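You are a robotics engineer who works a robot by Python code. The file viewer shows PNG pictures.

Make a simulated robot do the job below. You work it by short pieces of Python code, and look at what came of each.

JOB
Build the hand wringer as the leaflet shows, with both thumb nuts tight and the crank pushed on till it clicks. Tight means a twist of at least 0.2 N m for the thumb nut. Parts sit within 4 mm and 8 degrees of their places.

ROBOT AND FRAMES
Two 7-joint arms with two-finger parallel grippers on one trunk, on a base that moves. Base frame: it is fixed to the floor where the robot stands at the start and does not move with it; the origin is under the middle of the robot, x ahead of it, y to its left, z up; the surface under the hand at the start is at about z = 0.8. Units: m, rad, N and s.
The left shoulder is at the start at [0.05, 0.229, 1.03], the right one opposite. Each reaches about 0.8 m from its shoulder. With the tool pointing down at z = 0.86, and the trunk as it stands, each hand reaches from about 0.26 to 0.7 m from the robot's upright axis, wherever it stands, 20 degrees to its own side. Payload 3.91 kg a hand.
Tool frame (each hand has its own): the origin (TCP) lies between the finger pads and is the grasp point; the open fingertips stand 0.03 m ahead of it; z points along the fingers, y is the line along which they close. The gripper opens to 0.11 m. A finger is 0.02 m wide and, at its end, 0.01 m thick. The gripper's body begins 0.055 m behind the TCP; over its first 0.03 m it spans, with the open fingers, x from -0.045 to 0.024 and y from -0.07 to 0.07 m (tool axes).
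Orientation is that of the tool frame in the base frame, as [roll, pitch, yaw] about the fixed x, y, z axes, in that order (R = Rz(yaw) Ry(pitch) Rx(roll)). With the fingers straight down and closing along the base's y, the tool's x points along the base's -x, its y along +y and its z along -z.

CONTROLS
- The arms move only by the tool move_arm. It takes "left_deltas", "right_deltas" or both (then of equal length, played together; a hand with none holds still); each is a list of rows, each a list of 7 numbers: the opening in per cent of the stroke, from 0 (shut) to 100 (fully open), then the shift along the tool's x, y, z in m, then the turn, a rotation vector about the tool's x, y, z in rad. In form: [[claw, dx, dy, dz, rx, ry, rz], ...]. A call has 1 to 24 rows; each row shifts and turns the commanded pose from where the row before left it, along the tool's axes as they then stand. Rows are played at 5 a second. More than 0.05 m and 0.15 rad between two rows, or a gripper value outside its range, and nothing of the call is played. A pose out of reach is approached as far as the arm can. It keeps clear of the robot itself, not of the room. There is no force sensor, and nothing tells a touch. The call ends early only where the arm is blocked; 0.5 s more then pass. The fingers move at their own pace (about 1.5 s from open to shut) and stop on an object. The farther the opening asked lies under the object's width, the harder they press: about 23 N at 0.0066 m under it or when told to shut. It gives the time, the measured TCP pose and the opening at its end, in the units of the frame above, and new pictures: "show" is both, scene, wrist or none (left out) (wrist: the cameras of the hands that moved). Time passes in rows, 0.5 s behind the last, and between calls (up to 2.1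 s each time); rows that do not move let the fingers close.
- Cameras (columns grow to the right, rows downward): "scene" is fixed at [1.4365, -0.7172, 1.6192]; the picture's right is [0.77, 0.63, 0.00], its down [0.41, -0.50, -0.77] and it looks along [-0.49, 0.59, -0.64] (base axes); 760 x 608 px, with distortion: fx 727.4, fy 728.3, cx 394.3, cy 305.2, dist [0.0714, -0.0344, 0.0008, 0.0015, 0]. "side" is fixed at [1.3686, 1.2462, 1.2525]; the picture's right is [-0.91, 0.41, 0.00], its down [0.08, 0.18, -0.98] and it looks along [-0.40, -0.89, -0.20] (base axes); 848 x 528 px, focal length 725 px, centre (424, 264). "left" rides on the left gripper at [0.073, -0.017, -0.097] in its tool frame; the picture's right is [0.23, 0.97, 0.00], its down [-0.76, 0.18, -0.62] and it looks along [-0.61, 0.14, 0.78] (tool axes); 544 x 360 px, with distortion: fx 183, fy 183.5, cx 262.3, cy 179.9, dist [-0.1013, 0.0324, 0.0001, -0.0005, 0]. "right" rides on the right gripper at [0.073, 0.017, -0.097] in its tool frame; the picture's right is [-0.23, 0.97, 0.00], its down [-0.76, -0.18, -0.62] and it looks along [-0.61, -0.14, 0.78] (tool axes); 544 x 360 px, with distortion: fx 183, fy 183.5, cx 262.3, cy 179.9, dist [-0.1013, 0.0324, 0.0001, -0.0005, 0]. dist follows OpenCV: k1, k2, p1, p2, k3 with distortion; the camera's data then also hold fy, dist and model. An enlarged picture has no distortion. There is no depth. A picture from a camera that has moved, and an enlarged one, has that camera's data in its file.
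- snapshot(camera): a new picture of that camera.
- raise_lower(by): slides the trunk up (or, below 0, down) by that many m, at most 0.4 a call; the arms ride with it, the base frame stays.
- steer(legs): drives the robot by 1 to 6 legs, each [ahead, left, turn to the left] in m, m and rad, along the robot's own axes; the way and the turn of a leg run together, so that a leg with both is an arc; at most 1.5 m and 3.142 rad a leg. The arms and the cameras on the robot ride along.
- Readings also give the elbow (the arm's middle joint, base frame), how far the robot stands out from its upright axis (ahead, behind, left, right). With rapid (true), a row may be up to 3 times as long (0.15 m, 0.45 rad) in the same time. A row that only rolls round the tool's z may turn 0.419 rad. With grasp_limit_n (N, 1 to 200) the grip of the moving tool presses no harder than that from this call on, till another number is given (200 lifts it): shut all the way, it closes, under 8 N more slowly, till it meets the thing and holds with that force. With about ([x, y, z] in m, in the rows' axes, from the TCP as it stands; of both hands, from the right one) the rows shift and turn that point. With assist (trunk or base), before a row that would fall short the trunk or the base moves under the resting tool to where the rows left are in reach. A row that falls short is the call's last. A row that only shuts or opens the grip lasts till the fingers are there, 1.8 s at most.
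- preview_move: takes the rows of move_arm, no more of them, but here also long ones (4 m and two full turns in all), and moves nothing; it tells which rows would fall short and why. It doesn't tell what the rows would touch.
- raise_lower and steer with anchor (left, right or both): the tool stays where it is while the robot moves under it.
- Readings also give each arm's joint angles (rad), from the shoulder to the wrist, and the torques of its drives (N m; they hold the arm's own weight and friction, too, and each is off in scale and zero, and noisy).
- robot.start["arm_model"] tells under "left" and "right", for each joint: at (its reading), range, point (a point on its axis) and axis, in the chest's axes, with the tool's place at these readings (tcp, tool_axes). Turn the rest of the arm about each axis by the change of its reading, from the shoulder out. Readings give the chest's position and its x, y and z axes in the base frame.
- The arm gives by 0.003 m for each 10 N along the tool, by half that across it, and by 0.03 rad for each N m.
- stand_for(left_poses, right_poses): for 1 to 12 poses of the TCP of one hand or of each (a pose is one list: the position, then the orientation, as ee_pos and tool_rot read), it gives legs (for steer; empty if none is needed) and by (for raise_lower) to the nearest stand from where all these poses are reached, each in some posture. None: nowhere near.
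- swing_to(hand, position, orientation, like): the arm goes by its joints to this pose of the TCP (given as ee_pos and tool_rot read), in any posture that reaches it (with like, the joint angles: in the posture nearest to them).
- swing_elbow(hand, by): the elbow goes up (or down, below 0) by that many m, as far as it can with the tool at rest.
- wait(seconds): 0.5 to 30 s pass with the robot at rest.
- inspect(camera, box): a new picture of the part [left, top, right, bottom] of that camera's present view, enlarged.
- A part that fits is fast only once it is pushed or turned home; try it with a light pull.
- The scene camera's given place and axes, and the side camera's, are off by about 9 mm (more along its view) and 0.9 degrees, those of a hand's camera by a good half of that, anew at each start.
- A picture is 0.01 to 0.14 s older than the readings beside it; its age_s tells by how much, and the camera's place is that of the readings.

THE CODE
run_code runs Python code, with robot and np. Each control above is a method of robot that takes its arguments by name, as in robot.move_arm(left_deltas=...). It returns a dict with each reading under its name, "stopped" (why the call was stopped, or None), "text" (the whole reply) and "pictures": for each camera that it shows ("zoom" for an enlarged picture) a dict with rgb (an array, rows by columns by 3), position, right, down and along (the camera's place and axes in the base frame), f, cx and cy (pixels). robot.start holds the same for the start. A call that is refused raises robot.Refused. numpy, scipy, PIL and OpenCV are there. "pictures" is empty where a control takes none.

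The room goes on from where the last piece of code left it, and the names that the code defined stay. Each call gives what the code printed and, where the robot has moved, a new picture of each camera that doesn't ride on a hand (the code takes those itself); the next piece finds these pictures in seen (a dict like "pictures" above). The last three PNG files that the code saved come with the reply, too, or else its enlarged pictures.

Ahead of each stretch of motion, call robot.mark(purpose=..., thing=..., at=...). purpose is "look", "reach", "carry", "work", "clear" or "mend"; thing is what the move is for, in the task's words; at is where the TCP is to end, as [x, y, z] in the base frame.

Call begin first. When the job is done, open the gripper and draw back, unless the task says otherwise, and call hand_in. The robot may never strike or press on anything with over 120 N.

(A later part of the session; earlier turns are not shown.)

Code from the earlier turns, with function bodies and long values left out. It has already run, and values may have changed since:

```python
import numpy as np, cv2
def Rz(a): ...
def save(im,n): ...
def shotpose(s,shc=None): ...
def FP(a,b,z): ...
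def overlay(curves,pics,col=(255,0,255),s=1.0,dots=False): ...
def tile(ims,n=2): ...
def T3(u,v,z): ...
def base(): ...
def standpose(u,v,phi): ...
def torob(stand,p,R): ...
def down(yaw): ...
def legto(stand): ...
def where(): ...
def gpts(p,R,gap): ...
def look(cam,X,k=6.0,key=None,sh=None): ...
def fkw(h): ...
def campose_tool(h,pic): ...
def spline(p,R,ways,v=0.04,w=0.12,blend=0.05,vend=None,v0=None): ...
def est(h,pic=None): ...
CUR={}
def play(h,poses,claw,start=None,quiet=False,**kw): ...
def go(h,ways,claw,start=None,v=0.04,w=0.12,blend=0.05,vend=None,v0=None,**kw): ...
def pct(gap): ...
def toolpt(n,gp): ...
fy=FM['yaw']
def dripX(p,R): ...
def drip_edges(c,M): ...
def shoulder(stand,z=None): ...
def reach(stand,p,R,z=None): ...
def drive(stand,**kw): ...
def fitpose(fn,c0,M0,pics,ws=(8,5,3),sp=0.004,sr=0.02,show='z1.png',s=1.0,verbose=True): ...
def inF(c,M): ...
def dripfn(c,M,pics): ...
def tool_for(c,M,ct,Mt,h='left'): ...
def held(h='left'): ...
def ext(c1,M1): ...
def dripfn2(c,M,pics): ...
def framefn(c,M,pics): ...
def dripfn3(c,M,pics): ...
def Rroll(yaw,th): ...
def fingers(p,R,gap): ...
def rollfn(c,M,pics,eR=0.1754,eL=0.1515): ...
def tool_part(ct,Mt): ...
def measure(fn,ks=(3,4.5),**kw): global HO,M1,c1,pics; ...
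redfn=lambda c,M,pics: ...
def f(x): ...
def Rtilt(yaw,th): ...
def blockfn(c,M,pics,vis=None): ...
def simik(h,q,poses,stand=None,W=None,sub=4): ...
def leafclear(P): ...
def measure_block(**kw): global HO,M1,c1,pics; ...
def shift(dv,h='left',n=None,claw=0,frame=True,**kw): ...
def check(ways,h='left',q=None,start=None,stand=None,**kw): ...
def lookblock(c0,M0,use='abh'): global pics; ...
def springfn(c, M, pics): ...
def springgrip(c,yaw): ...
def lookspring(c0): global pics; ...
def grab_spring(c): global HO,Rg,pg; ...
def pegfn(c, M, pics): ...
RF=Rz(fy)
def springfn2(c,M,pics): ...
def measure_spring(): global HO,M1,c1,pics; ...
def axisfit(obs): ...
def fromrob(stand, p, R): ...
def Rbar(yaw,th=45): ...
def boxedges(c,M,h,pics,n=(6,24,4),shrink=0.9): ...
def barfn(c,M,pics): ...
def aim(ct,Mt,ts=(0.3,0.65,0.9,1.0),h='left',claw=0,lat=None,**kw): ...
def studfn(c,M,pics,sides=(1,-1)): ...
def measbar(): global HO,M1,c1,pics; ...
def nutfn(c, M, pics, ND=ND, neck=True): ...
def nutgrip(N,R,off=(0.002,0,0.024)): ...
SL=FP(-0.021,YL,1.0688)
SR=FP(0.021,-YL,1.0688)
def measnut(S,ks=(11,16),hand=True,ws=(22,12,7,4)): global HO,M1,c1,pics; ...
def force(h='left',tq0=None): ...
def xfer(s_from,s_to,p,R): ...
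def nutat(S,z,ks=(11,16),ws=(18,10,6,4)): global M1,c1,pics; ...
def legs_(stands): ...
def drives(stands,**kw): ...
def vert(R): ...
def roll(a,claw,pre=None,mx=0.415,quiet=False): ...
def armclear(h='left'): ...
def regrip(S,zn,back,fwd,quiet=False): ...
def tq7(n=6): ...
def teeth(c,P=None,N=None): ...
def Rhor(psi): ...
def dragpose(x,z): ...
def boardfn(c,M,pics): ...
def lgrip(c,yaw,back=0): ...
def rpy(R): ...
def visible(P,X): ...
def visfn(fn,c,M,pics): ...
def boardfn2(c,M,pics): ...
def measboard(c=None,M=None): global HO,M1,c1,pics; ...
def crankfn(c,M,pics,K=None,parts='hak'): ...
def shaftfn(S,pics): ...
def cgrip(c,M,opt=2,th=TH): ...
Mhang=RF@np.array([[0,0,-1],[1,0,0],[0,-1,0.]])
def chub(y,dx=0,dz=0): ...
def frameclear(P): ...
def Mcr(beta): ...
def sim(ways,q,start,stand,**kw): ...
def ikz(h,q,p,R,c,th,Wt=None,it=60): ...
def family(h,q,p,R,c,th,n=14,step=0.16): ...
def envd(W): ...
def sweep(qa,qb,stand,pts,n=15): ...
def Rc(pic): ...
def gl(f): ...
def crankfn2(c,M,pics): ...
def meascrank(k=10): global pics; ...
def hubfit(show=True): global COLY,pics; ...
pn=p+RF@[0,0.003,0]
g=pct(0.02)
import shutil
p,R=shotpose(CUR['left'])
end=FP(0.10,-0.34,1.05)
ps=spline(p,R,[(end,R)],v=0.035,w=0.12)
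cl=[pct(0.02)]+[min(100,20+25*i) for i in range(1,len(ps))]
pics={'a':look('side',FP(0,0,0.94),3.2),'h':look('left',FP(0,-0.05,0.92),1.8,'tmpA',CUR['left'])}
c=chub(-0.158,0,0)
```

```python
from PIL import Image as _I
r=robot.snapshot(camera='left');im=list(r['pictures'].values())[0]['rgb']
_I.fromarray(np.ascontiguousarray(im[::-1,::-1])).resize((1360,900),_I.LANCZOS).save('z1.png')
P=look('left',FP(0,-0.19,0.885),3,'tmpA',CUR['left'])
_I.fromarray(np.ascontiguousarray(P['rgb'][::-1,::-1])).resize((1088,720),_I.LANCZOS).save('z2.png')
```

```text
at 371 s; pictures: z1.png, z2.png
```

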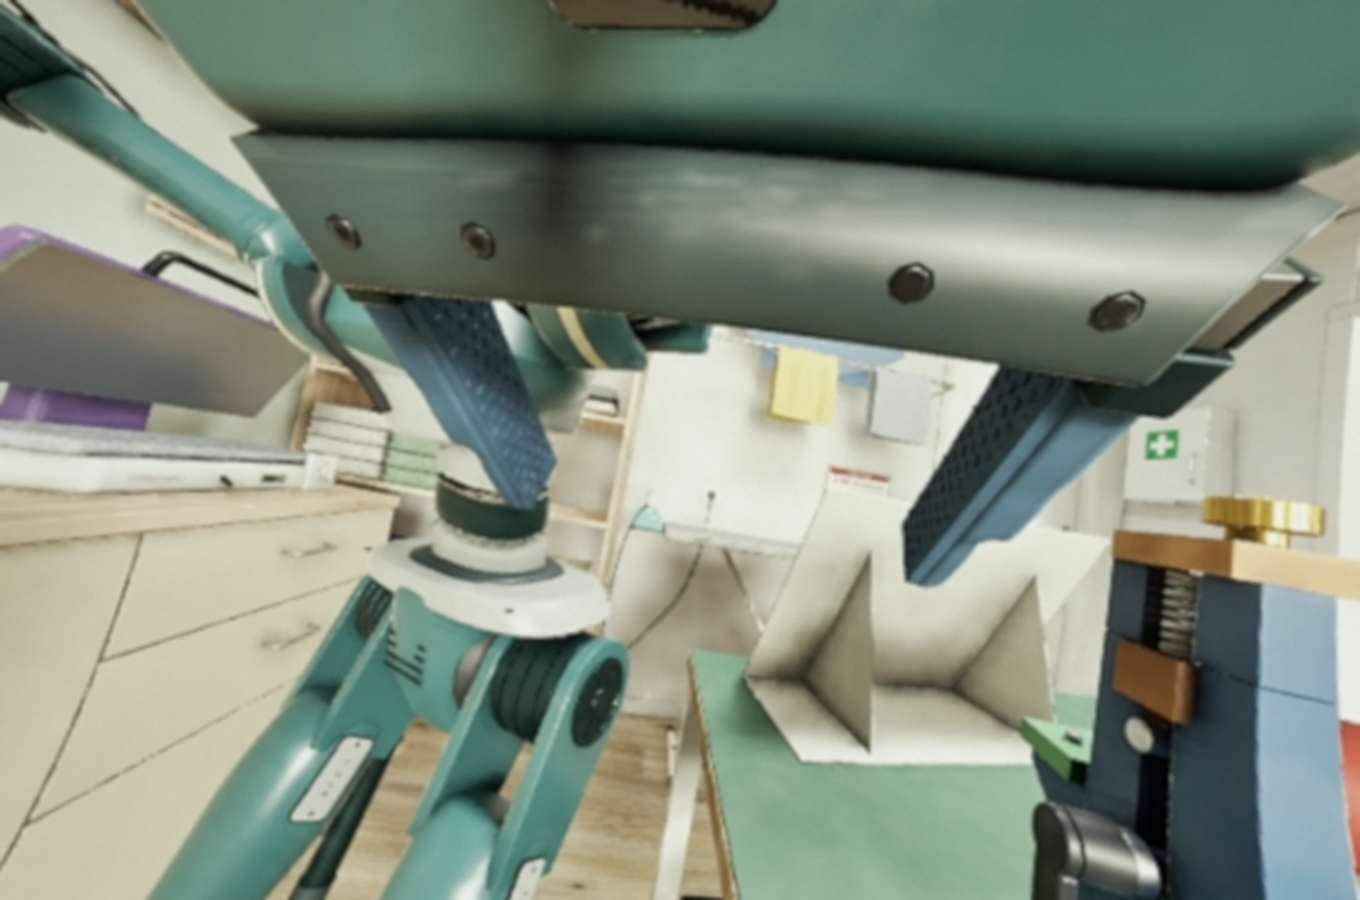

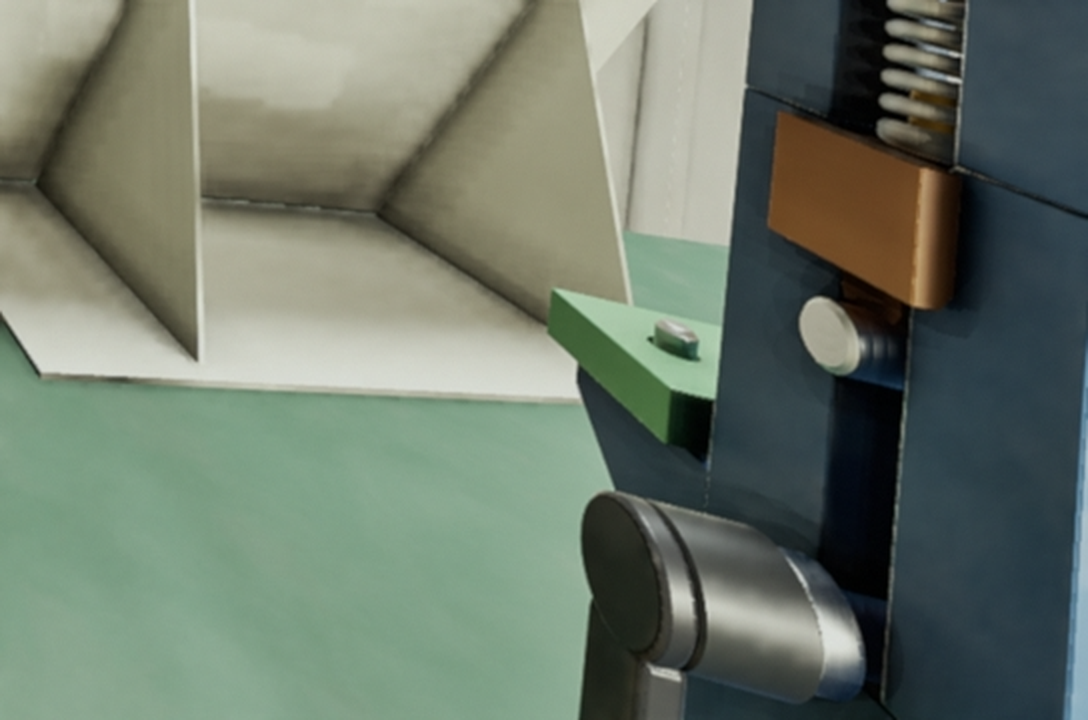

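Request:
hand_in()

```text
Handed in.
```

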